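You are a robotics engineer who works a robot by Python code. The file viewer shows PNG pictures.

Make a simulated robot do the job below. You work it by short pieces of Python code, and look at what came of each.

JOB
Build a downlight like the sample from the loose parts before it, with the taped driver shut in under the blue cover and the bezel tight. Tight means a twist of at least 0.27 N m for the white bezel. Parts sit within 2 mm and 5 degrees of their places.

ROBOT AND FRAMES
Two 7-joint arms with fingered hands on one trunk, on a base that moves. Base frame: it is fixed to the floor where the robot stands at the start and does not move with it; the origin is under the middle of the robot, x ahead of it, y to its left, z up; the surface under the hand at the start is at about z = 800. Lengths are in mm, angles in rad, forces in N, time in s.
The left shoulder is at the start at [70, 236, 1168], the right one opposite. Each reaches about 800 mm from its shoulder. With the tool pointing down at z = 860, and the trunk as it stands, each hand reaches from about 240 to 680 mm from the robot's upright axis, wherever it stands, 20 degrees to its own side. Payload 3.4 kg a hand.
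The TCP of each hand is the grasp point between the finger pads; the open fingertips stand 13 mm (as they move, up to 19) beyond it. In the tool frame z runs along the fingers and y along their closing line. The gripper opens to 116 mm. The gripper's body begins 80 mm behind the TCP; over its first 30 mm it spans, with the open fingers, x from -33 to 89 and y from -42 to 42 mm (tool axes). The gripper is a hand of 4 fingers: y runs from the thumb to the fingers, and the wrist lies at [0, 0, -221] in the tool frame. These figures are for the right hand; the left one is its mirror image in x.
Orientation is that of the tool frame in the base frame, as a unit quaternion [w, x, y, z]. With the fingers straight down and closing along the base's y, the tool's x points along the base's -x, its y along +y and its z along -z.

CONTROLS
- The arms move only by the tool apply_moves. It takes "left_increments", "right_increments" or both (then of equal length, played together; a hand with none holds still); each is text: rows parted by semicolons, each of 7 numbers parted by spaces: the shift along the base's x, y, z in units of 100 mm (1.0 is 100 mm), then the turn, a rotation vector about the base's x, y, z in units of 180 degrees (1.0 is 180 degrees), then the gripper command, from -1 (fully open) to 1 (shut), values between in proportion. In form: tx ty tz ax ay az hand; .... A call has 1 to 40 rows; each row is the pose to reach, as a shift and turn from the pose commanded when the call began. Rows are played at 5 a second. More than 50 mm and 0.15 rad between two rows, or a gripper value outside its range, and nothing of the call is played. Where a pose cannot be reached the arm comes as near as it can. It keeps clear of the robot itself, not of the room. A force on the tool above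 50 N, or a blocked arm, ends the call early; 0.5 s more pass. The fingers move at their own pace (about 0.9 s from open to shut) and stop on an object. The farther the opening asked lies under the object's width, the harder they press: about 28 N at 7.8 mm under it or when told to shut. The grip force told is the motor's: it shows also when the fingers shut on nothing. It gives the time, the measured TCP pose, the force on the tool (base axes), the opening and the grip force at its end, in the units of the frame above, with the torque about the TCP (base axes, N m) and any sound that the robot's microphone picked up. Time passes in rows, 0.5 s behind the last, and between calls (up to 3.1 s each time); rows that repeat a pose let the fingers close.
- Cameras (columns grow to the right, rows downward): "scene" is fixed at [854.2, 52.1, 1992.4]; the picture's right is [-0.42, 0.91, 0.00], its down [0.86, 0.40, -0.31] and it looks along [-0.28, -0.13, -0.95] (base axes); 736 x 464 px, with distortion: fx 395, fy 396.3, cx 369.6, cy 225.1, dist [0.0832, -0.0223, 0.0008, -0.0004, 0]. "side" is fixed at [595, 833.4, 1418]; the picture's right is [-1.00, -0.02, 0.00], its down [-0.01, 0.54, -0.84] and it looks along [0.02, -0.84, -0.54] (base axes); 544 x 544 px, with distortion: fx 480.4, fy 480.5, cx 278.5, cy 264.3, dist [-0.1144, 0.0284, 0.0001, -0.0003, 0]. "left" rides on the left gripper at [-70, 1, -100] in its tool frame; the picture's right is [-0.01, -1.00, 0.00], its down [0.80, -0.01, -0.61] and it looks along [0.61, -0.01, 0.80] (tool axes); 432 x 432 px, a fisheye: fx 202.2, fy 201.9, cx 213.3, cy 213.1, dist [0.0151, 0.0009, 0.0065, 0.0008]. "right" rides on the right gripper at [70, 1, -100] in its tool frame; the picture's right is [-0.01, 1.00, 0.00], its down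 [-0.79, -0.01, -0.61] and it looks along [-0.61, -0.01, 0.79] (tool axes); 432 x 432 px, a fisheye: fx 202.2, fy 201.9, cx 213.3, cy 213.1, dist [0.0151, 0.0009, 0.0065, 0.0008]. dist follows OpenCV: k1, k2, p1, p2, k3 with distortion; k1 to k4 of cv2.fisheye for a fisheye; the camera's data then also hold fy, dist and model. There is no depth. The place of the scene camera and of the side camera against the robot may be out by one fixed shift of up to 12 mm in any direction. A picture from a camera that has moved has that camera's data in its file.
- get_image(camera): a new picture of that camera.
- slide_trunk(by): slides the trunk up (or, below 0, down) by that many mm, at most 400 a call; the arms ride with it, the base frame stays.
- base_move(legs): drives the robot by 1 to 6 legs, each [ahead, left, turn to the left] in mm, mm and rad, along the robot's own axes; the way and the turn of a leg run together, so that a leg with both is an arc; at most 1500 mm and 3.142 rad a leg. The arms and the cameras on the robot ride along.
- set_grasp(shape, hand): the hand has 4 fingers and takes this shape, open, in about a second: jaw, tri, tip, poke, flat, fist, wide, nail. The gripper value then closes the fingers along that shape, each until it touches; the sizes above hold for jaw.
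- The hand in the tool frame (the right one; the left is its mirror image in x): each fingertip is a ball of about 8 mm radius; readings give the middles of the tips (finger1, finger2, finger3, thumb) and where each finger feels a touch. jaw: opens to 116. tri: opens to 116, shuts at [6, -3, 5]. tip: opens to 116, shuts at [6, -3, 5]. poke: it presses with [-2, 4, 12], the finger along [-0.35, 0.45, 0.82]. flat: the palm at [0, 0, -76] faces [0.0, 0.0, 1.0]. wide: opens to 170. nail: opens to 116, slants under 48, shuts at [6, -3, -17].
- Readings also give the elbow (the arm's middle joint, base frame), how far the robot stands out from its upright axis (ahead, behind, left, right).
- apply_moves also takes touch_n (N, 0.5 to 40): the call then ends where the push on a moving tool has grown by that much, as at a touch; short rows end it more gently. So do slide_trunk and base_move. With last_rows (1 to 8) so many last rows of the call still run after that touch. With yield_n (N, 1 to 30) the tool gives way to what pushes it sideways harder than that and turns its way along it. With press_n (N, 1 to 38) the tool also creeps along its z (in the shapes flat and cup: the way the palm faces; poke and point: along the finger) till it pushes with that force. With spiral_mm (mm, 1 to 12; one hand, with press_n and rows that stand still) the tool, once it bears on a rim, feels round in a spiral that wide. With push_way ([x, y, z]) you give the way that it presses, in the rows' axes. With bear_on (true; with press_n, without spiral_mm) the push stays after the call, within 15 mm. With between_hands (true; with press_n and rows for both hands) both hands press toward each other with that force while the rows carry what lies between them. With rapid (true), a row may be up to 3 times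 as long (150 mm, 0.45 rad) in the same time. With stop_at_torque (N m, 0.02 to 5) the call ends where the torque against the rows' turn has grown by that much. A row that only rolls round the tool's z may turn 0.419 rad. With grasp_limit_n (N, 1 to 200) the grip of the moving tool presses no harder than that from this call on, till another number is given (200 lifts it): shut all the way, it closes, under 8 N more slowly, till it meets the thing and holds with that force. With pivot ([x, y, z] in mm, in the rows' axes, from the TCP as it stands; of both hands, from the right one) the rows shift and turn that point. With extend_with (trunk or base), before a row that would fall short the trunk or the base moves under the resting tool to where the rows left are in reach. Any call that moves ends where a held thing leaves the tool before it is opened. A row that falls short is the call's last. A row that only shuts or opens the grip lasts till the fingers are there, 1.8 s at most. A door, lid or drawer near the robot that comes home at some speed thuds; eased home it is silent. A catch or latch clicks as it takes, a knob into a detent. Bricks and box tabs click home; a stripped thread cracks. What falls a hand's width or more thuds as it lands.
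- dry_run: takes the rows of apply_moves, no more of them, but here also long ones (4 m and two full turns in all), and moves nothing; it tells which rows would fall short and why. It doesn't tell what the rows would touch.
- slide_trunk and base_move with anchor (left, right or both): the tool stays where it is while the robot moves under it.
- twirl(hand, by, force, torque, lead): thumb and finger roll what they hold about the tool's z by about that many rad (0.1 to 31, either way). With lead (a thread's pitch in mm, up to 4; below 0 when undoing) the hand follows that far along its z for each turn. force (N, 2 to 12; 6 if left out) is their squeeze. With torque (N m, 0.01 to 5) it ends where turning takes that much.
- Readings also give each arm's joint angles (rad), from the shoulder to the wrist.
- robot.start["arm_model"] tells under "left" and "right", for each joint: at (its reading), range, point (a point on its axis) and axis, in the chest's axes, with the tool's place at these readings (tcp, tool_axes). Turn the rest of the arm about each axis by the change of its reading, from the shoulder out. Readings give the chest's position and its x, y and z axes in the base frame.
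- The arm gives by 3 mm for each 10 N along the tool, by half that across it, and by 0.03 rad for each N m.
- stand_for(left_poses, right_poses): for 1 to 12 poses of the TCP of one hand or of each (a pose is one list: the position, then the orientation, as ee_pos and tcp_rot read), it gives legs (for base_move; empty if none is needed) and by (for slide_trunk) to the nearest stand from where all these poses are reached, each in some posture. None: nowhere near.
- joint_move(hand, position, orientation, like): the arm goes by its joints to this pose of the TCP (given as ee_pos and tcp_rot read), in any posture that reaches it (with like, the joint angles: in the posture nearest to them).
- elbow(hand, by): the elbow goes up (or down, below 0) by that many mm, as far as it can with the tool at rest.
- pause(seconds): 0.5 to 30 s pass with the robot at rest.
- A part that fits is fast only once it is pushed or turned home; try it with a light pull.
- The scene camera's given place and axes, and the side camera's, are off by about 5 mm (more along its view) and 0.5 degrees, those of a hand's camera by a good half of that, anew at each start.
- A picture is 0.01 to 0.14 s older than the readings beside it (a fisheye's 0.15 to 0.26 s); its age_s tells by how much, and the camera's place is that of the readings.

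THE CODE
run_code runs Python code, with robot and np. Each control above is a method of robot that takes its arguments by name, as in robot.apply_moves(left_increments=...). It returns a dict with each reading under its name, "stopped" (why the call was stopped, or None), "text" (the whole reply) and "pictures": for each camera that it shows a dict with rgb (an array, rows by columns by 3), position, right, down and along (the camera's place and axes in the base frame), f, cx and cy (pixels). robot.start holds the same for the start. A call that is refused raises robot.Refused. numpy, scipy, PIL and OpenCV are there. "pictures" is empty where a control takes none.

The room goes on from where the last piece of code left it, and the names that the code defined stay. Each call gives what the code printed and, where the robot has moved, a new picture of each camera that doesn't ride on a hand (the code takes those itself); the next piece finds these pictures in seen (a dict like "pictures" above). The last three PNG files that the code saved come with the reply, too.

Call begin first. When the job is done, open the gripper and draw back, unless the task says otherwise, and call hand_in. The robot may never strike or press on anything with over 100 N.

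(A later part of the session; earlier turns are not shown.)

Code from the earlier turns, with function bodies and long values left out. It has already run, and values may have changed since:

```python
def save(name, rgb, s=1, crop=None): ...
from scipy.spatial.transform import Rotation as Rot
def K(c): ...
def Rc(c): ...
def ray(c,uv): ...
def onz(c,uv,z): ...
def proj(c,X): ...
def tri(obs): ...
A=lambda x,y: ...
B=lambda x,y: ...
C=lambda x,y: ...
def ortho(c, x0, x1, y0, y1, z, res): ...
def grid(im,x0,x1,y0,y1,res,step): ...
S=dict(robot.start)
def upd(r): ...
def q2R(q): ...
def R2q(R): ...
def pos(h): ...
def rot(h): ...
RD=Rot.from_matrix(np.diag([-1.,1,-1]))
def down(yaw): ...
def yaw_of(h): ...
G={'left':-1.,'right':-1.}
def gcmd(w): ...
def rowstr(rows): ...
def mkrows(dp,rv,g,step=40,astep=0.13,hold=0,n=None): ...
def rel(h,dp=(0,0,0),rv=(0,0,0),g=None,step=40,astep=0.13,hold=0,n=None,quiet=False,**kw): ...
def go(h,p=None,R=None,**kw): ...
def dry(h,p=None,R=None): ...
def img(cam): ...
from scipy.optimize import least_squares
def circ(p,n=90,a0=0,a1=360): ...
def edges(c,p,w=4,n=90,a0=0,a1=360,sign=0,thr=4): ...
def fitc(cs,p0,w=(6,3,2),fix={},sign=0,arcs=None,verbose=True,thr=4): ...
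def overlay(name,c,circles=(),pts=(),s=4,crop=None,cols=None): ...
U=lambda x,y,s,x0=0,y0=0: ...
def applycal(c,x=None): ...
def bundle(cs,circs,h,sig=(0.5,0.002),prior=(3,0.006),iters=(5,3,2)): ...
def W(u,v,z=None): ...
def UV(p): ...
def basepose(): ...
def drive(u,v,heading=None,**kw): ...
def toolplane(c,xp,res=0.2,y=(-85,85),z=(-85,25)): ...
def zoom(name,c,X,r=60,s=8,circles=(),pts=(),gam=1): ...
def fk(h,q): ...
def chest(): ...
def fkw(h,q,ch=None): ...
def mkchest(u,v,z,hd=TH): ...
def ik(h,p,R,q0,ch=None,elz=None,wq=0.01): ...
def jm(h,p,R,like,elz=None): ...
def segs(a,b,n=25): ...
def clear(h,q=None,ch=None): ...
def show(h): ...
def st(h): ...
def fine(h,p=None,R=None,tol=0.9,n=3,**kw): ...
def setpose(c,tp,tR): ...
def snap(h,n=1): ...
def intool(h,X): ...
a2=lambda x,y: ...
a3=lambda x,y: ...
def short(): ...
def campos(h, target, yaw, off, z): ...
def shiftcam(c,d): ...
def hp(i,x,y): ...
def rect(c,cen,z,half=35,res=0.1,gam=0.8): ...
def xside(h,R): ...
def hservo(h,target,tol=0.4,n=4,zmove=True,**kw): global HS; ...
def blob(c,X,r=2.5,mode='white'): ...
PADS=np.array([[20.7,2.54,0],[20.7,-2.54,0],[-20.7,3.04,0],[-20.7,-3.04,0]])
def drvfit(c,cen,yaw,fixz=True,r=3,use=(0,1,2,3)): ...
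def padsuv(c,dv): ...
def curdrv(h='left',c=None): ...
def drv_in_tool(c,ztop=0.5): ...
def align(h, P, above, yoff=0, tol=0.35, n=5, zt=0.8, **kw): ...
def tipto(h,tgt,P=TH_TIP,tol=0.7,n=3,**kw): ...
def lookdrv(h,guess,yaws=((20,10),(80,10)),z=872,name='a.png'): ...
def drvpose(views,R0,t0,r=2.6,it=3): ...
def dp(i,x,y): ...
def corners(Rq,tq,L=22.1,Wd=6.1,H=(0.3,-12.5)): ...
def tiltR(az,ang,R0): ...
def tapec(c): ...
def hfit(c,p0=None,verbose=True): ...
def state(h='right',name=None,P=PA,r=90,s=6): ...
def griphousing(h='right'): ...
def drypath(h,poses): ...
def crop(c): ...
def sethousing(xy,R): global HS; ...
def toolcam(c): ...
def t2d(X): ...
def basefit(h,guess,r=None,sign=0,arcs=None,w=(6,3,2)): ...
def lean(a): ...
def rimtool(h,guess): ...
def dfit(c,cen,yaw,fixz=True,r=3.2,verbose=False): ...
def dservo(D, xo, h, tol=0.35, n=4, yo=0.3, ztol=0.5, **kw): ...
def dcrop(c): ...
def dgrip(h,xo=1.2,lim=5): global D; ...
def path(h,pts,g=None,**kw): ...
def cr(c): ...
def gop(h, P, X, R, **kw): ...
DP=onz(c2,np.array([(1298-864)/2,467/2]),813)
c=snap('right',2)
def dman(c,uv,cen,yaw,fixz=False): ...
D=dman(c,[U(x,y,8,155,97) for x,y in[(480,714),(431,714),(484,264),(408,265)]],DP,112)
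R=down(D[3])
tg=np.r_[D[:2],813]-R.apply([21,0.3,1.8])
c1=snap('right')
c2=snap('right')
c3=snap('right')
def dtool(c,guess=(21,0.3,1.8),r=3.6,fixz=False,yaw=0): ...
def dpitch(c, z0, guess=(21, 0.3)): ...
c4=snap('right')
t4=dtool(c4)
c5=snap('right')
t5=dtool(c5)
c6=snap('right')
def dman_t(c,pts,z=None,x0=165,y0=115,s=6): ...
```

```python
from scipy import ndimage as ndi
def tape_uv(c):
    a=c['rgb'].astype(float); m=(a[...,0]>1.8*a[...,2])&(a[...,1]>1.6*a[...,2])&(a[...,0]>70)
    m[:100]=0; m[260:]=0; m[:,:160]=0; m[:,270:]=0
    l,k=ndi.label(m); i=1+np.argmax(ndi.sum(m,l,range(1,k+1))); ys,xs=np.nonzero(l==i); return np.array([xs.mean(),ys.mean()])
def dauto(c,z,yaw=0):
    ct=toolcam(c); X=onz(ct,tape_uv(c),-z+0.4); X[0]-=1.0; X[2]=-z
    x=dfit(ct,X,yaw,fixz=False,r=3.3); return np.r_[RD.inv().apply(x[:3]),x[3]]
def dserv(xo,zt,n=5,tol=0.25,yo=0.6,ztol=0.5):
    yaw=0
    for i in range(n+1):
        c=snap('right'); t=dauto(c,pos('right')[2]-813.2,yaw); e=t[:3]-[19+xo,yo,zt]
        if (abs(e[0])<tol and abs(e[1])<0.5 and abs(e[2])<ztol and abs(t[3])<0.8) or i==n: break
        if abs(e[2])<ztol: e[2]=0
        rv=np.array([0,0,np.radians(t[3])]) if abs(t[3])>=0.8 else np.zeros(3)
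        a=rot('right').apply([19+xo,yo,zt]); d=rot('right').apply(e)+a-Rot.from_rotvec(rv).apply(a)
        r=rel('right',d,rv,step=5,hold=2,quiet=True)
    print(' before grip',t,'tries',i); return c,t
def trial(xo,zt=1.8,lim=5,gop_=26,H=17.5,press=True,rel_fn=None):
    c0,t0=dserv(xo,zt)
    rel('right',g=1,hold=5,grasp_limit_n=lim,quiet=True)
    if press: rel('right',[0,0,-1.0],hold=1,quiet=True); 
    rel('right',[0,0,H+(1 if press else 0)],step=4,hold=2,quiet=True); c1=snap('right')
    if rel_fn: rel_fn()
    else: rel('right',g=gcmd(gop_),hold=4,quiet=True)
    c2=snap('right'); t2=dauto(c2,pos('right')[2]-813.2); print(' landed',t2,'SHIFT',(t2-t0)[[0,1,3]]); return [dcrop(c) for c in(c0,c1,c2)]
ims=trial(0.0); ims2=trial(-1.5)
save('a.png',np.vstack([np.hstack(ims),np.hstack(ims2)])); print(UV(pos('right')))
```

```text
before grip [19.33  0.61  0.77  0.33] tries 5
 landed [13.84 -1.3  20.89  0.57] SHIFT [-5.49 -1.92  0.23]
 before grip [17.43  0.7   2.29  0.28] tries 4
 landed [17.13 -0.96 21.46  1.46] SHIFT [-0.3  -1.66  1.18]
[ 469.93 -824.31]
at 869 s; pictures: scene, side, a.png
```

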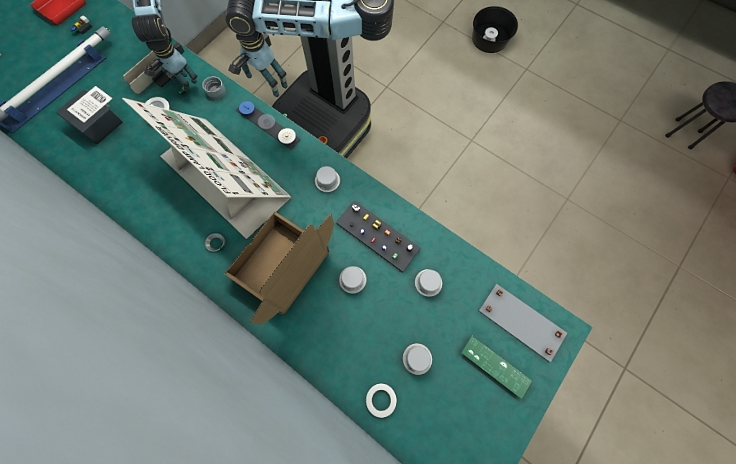

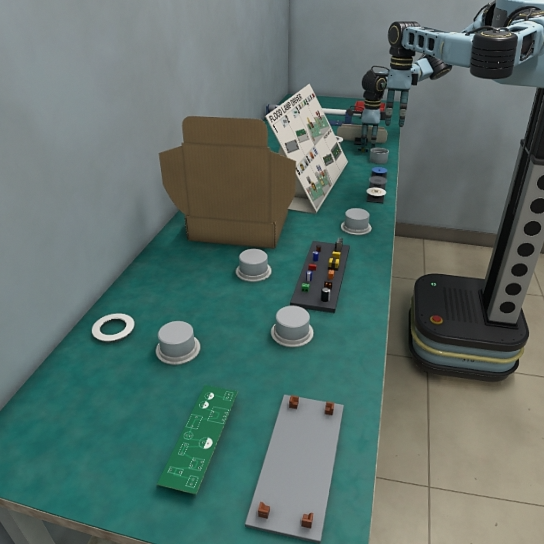

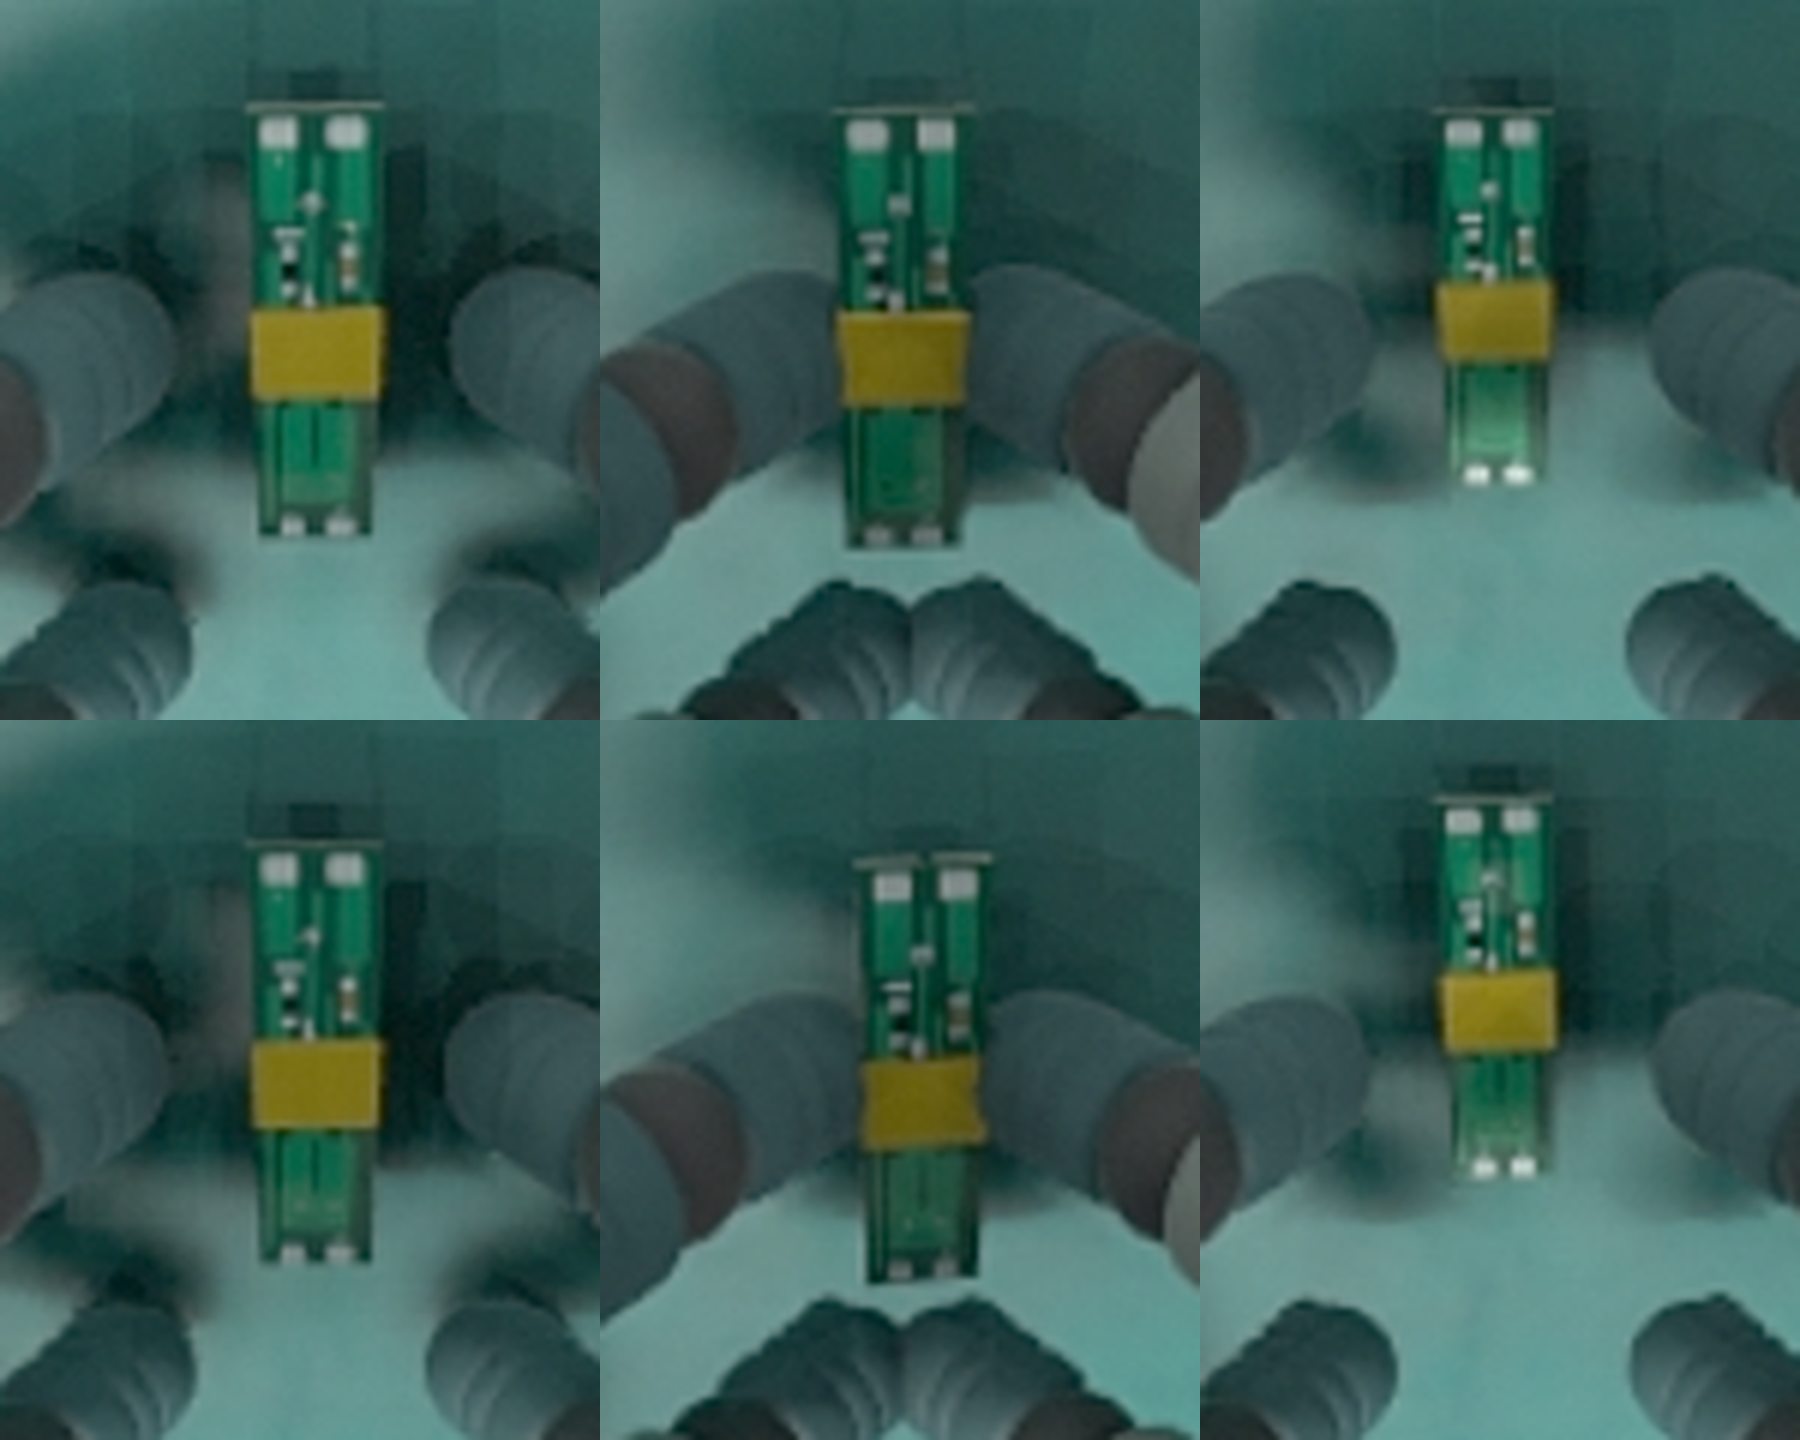

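```python
def trial(xo,zt=1.0,lim=5,gop_=26,H=18,rel_fn=None,to=(500,-828),dyaw=0,yaw0=0):
    c0,t0=dserv(xo,zt)
    rel('right',g=1,hold=5 if lim<8 else 3,grasp_limit_n=lim,quiet=True); tp=np.array(S['right_fingertips'])
    d=W(*to)-(pos('right')+rot('right').apply([19,0,0]))[:2]
    rel('right',[0,0,H],step=4,quiet=True)
    rel('right',np.r_[d,0],[0,0,np.radians(168.2-yaw_of('right')[0])],step=4,hold=2,quiet=True); c1=snap('right')
    th=dauto(c1,t0[2]); print(' held',th,'tape uv',tape_uv(c0),tape_uv(c1),'tips',tp[[0,3]].ravel())
    if rel_fn: rel_fn()
    else: rel('right',g=gcmd(gop_),hold=4,quiet=True)
    c2=snap('right'); t2=dauto(c2,pos('right')[2]-813.2); print(' landed',t2,'SHIFT',(t2-t0)[[0,1,3]])
    if gop_>30: rel('right',g=gcmd(26),hold=2,quiet=True)
    return [dcrop(c) for c in(c0,c1,c2)]
ims=trial(1.0,lim=14,gop_=60); ims2=trial(1.0,lim=5,gop_=60)
save('a.png',np.vstack([np.hstack(ims),np.hstack(ims2)])); print(UV(pos('right')))
```

```text
before grip [20.06  0.55  0.83 -0.35] tries 3
driver [-22.68   0.46  10.05   0.53] res [-0.65  0.34  0.69 -0.53  1.21  0.09 -1.25  0.06]
 held [ 22.68   0.46 -10.05   0.53] tape uv [216.93 172.46] [216.55 172.76] tips [ 18.6  11.2   3.8  17.7 -10.6   4.1]
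 landed [12.85  1.11 21.02  1.52] SHIFT [-7.22  0.56  1.88]
 before grip [19.72  1.33  0.98 -0.13] tries 5
driver [-22.38   1.37   8.87   1.26] res [ 0.96 -0.19 -0.98 -0.12  0.88  0.02 -0.86  0.24]
 held [22.38  1.37 -8.87  1.26] tape uv [218.29 172.52] [218.42 173.14] tips [ 19.2  11.8   5.5  18.  -10.5   4.8]
 landed [13.13 -1.36 20.75 -1.03] SHIFT [-6.59 -2.69 -0.9 ]
[ 479.92 -828.92]
at 895 s; pictures: scene, side, a.png
```

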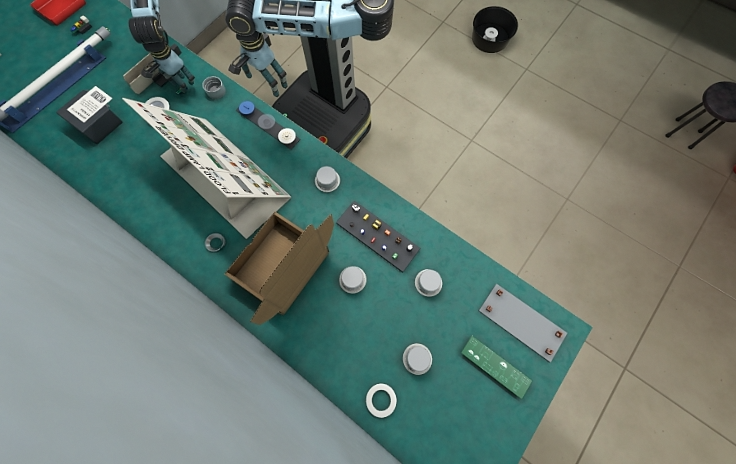

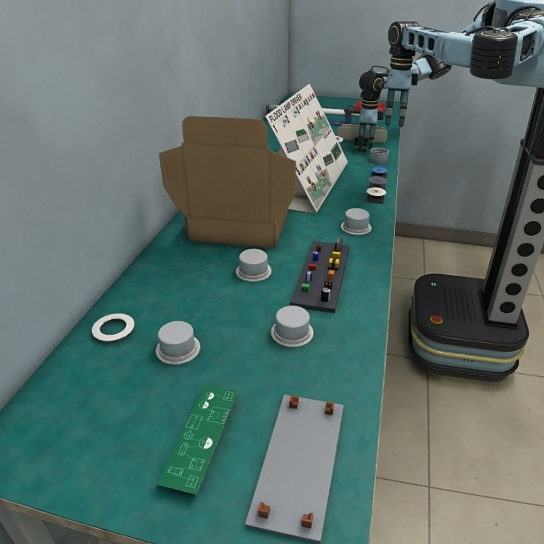

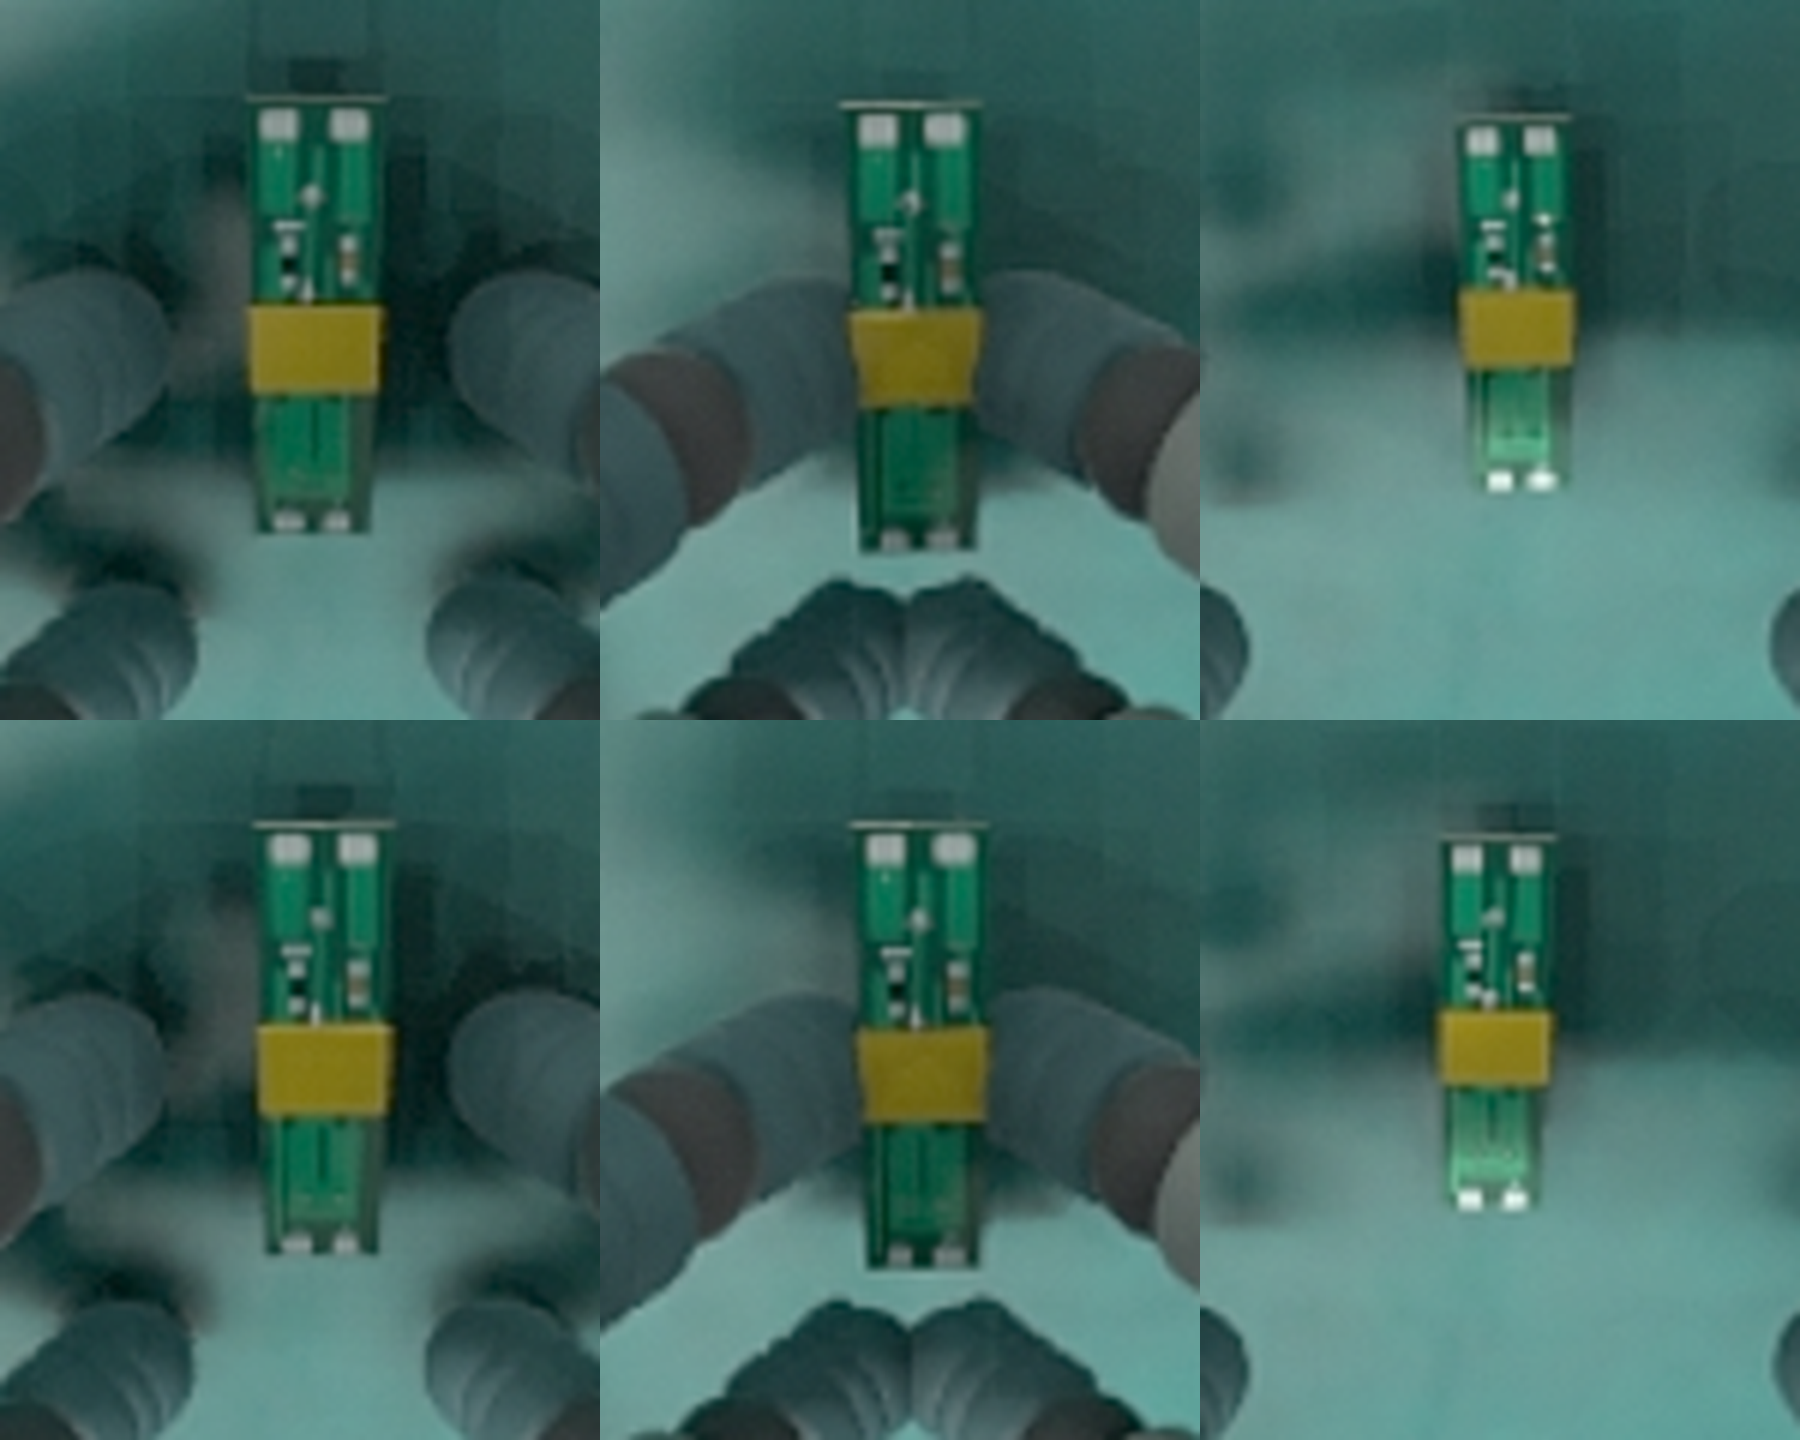

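```python
ims=[]
for sh in ['flat','wide','fist']:
    r=upd(robot.set_grasp(shape=sh,hand='left')); print(sh,S['left_fingertips'],S['left_gripper_width']); row=[snap('left')['rgb']]
    for g in (0,0.6,1):
        try:
            rel('left',g=g,hold=2,quiet=True,grasp_limit_n=8); print('  g',g,S['left_fingertips'],S['left_gripper_width'],S['left_grasp_force'])
        except Exception as e: print('  ',e)
        row.append(snap('left')['rgb'])
    rel('left',g=-1,hold=2,quiet=True); ims.append(np.hstack(row))
r=upd(robot.set_grasp(shape='jaw',hand='left')); G['left']=-1
save('a.png',np.vstack(ims))
```

```text
flat [[-18.7, 29.0, 14.8], [18.9, 12.9, 14.1], [19.0, -15.4, 12.9], [-19.3, 18.8, 3.0]] 0.2
  g 0 [[-19.0, 31.2, 13.9], [19.1, 10.2, 12.7], [19.5, -10.4, 12.8], [-19.2, 20.6, 1.3]] 0.2 0.0
  g 0.6 [[-19.0, 31.2, 13.9], [19.1, 10.2, 12.7], [19.5, -10.4, 12.8], [-19.2, 20.6, 1.3]] 0.2 0.0
  g 1 [[-19.0, 31.2, 13.9], [19.1, 10.2, 12.7], [19.5, -10.4, 12.8], [-19.2, 20.6, 1.3]] 0.2 0.1
wide [[-19.3, 91.9, -10.8], [19.4, 90.8, -10.8], [18.8, -90.9, -9.5], [-19.5, -88.3, -7.7]] 169.9
  g 0 [[-18.8, 50.1, 4.8], [18.6, 50.5, 4.8], [19.6, -50.8, 4.7], [-18.7, -50.0, 4.0]] 83.6 0.0
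  g 0.6 [[-19.7, 24.9, 5.2], [19.3, 25.1, 5.1], [18.6, -24.8, 5.0], [-19.4, -25.1, 4.4]] 32.8 0.1
  g 1 [[-19.0, 7.2, 5.0], [18.9, 4.9, 4.2], [18.7, -5.7, 3.9], [-19.6, -3.9, 4.9]] 0.0 8.2
fist [[-19.0, -20.4, -3.2], [18.7, 4.9, 10.8], [19.2, -3.8, 10.3], [-18.7, -26.0, 13.0]] 0.0
  g 0 [[-19.5, -30.0, -20.6], [18.9, 6.2, 0.1], [19.0, -2.1, -1.7], [-18.9, -37.8, 11.3]] 0.0 0.1
  g 0.6 [[-18.9, -31.4, -22.4], [18.9, 6.2, 0.1], [19.0, -2.1, -1.7], [-19.0, -39.0, 10.5]] 0.0 0.2
  g 1 [[-18.9, -31.4, -22.4], [18.9, 6.2, 0.1], [19.0, -2.1, -1.7], [-19.0, -39.0, 10.5]] 0.0 0.1
at 942 s; pictures: scene, side, a.png
```

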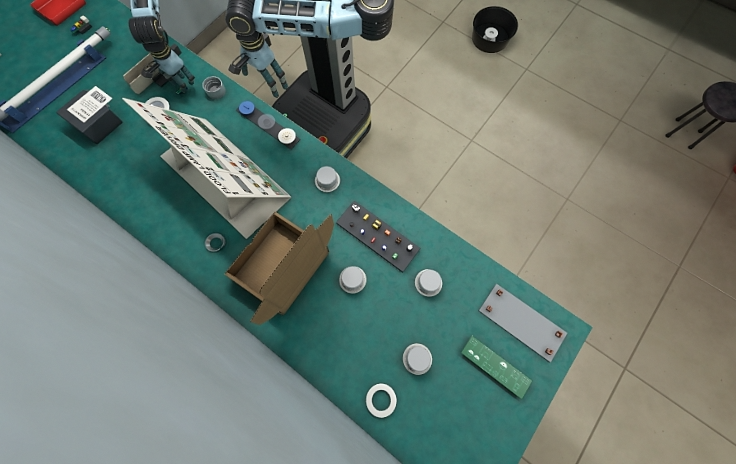

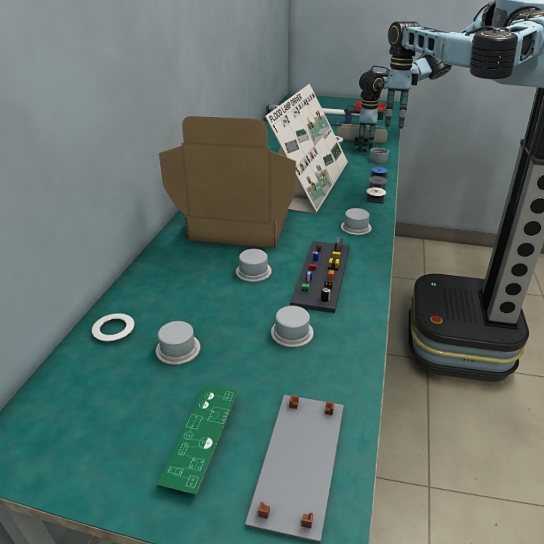

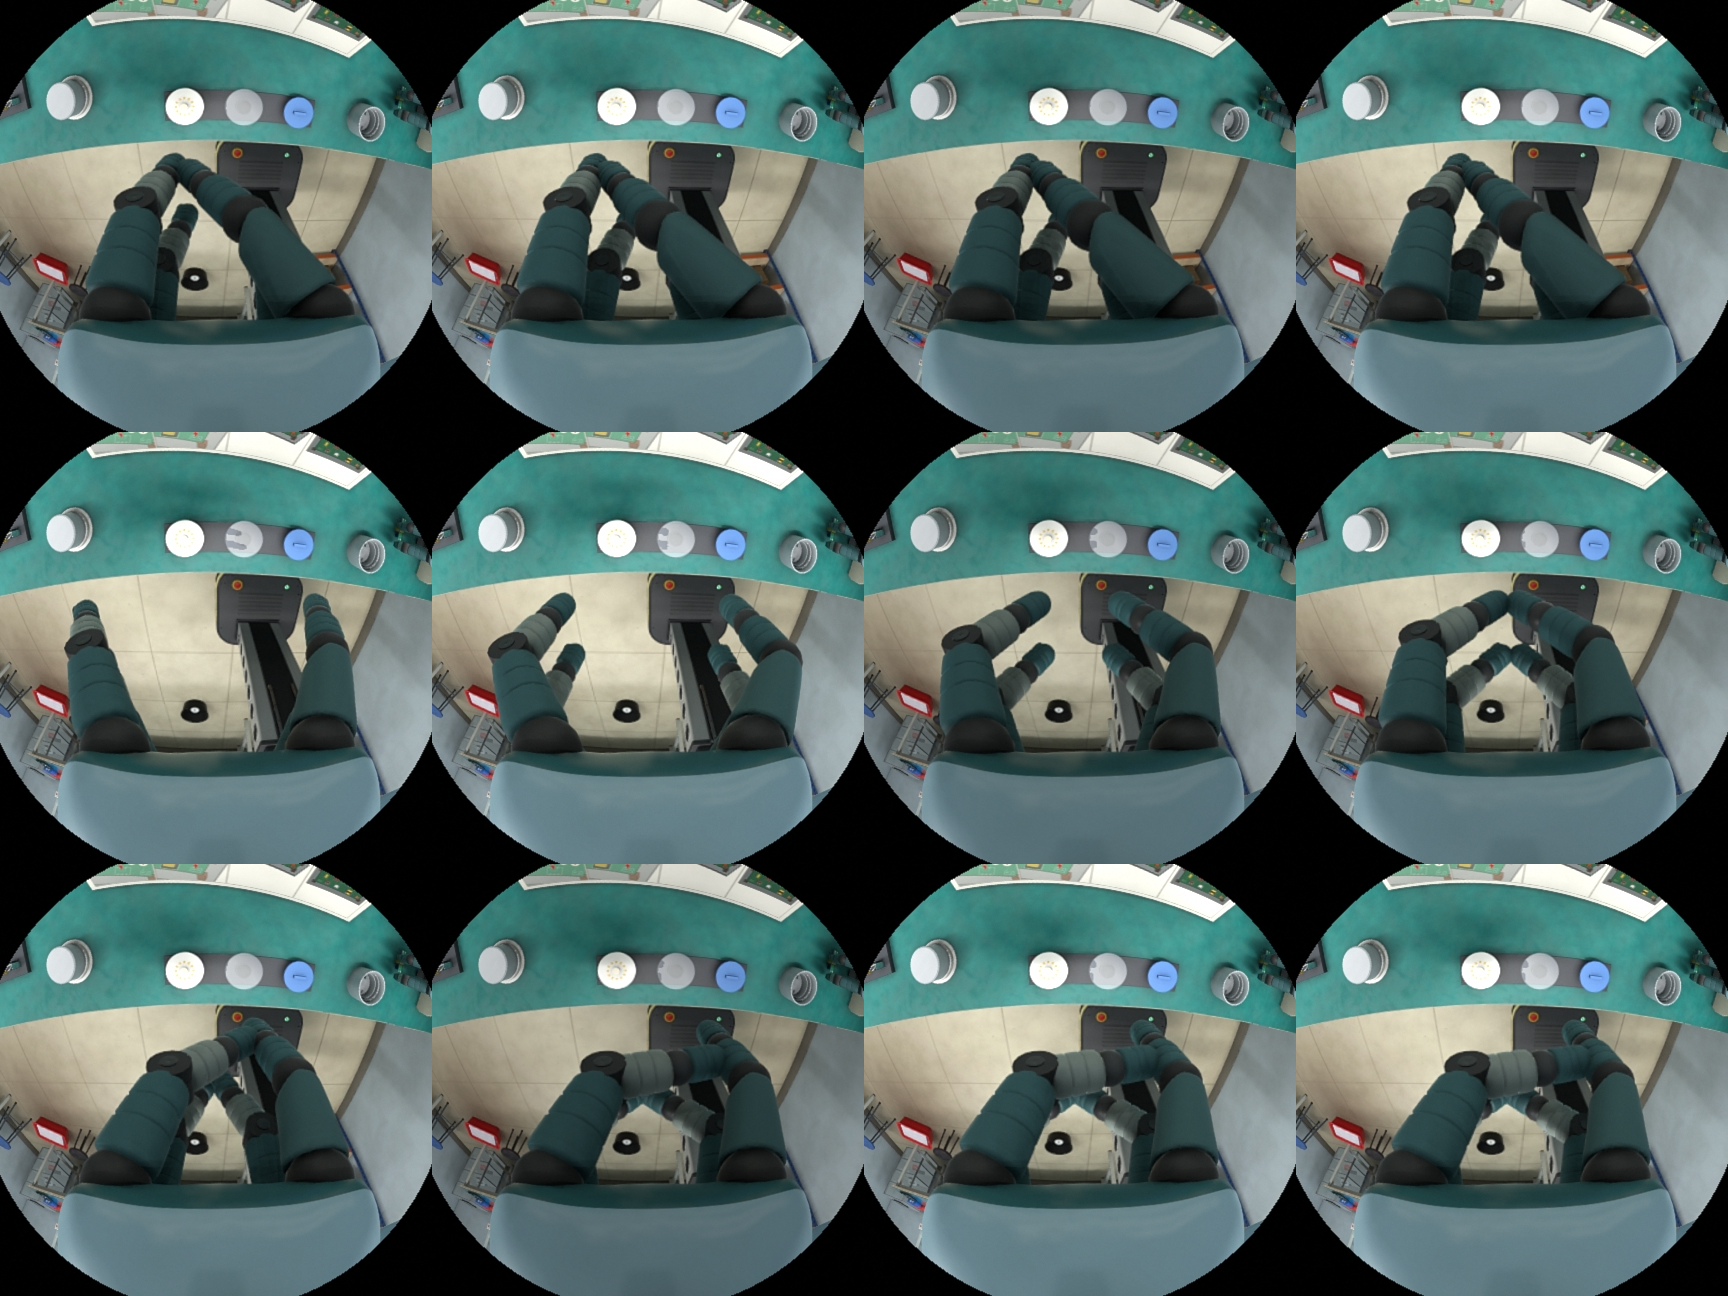

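```python
PA_=np.array([19,0.3,4.5])
c0,t0=dserv(-1.0,0.8)
rel('right',g=1,hold=5,grasp_limit_n=5,quiet=True)
rel('right',[0,0,8],step=4,quiet=True)
gop('right',PA_,W(500,-825,820),down(213),astep=0.1,hold=0); gop('right',PA_,W(500,-825,818),down(258.2),astep=0.1)
rel('right',[0,0,-12],step=0.8,touch_n=1.5); rel('right',g=gcmd(26),hold=3,quiet=True); rel('right',[0,0,60],step=10,quiet=True)
gop('right',PA_,W(500,-825,870),down(168),astep=0.14,hold=0); gop('right',PA_,W(500,-825,870),down(78.2),astep=0.14,hold=0)
gop('right',PA_,W(500,-825,828),down(78.2),step=10,hold=2)
FL=180
def dauto(c,z,yaw=0):
    ct=toolcam(c); X=onz(ct,tape_uv(c),-z+0.4); X[0]-=1.0 if FL==0 else -1.0; X[2]=-z
    x=dfit(ct,X,yaw+FL,fixz=False,r=3.3); x[3]-=FL; return np.r_[RD.inv().apply(x[:3]),x[3]]
c=snap('right'); print(dauto(c,pos('right')[2]-813.2)); save('a.png',dcrop(c))
```

```text
before grip [17.93  0.82  0.94 -0.22] tries 2
right pos [ 298.3 -922.6  823.5] ypr [-147.12    0.11   -0.03] F [0.4, 0.5, 0.0] T [-0.02, -0.01, -0.04] w 5.2 gf 5.1 stop None
right pos [ 311.3 -930.9  822. ] ypr [-101.61    0.19   -0.31] F [0.4, 0.3, -0.5] T [-0.01, -0.04, 0.0] w 5.2 gf 5.1 stop None
right pos [ 312.  -930.6  813.2] ypr [-101.77    0.19   -0.31] F [0.6, -0.4, -0.6] T [-0.01, 0.01, 0.01] w 5.2 gf 4.7 stop stopped in row 13 (right hand): the force on the tool changed by as much as was asked; the commanded pose now lies on the row's line, as far along as the tool got
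right pos [ 297.8 -904.9  875.5] ypr [168.07  -0.13   0.1 ] F [-0.4, -0.4, 0.4] T [0.0, -0.01, -0.03] w 27.4 gf 0.0 stop None
right pos [ 320.9 -894.3  875.8] ypr [78.07  0.34 -0.13] F [0.0, -0.2, 0.4] T [0.02, 0.01, 0.0] w 27.4 gf 0.0 stop None
right pos [ 321.2 -894.1  832.4] ypr [78.14  0.02 -0.16] F [0.2, 0.6, 0.7] T [-0.01, -0.01, 0.01] w 27.4 gf 0.1 stop None
[15.82 -0.36 19.82 -0.02]
at 966 s; pictures: scene, side, a.png
```

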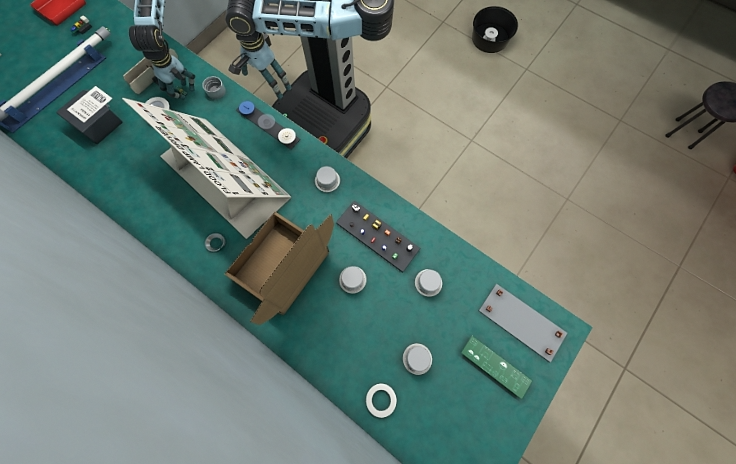

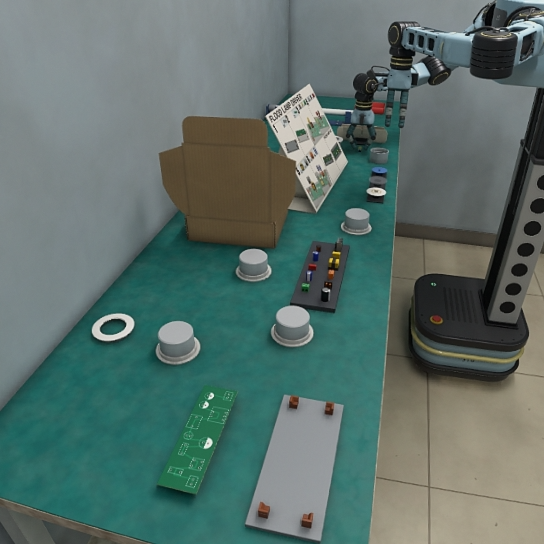

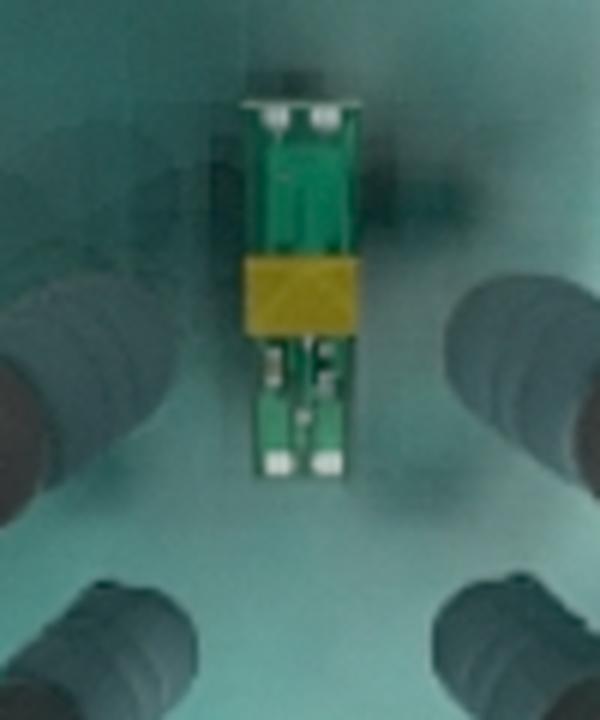

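```python
def trial(xo,zt=0.8,lim=5,gop_=26,H=18,rel_fn=None,to=(500,-828),lvl=False):
    c0,t0=dserv(xo,zt)
    rel('right',g=1,hold=5 if lim<8 else 3,grasp_limit_n=lim,quiet=True); tp=np.array(S['right_fingertips']); zp=pos('right')[2]
    rel('right',[0,0,H],step=4,quiet=True)
    go('right',np.r_[W(*to)-down(168.2).apply([19,0,0])[:2],zp+H],down(168.2),step=4,astep=0.1,hold=2,quiet=True); c1=snap('right',2)
    ct=toolcam(c1); print(' tape in tool before/held',RD.inv().apply(onz(toolcam(c0),tape_uv(c0),-t0[2]+.4))[:2],RD.inv().apply(onz(ct,tape_uv(c1),-t0[2]+1.2))[:2],'tips',tp[[0,3]].ravel())
    if rel_fn: rel_fn()
    else: rel('right',g=gcmd(gop_),hold=4,quiet=True)
    c2=snap('right'); t2=dauto(c2,pos('right')[2]-813.2); print(' landed',t2,'SHIFT',(t2-t0)[[0,1,3]])
    if gop_>30: rel('right',g=gcmd(26),hold=2,quiet=True)
    return [dcrop(c) for c in(c0,c1,c2)]
ims=trial(1.7); ims2=trial(1.7)
save('a.png',np.vstack([np.hstack(ims),np.hstack(ims2)])); print(UV(pos('right')))
```

```text
before grip [21.21  1.    0.38 -0.19] tries 5
 tape in tool before/held [21.72  1.01] [22.97  0.53] tips [ 19.3  12.3   3.6  19.2 -11.4   3.7]
 landed [10.08  0.54 20.96  0.68] SHIFT [-11.13  -0.46   0.87]
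 before grip [19.83  0.8   1.01  0.48] tries 5
 tape in tool before/held [20.46  0.59] [20.39 -1.09] tips [ 19.4   9.9   3.7  18.1 -12.9   3.4]
 landed [12.84  1.87 18.81  4.83] SHIFT [-6.99  1.07  4.36]
[ 481.08 -827.64]
at 992 s; pictures: scene, side, a.png
```

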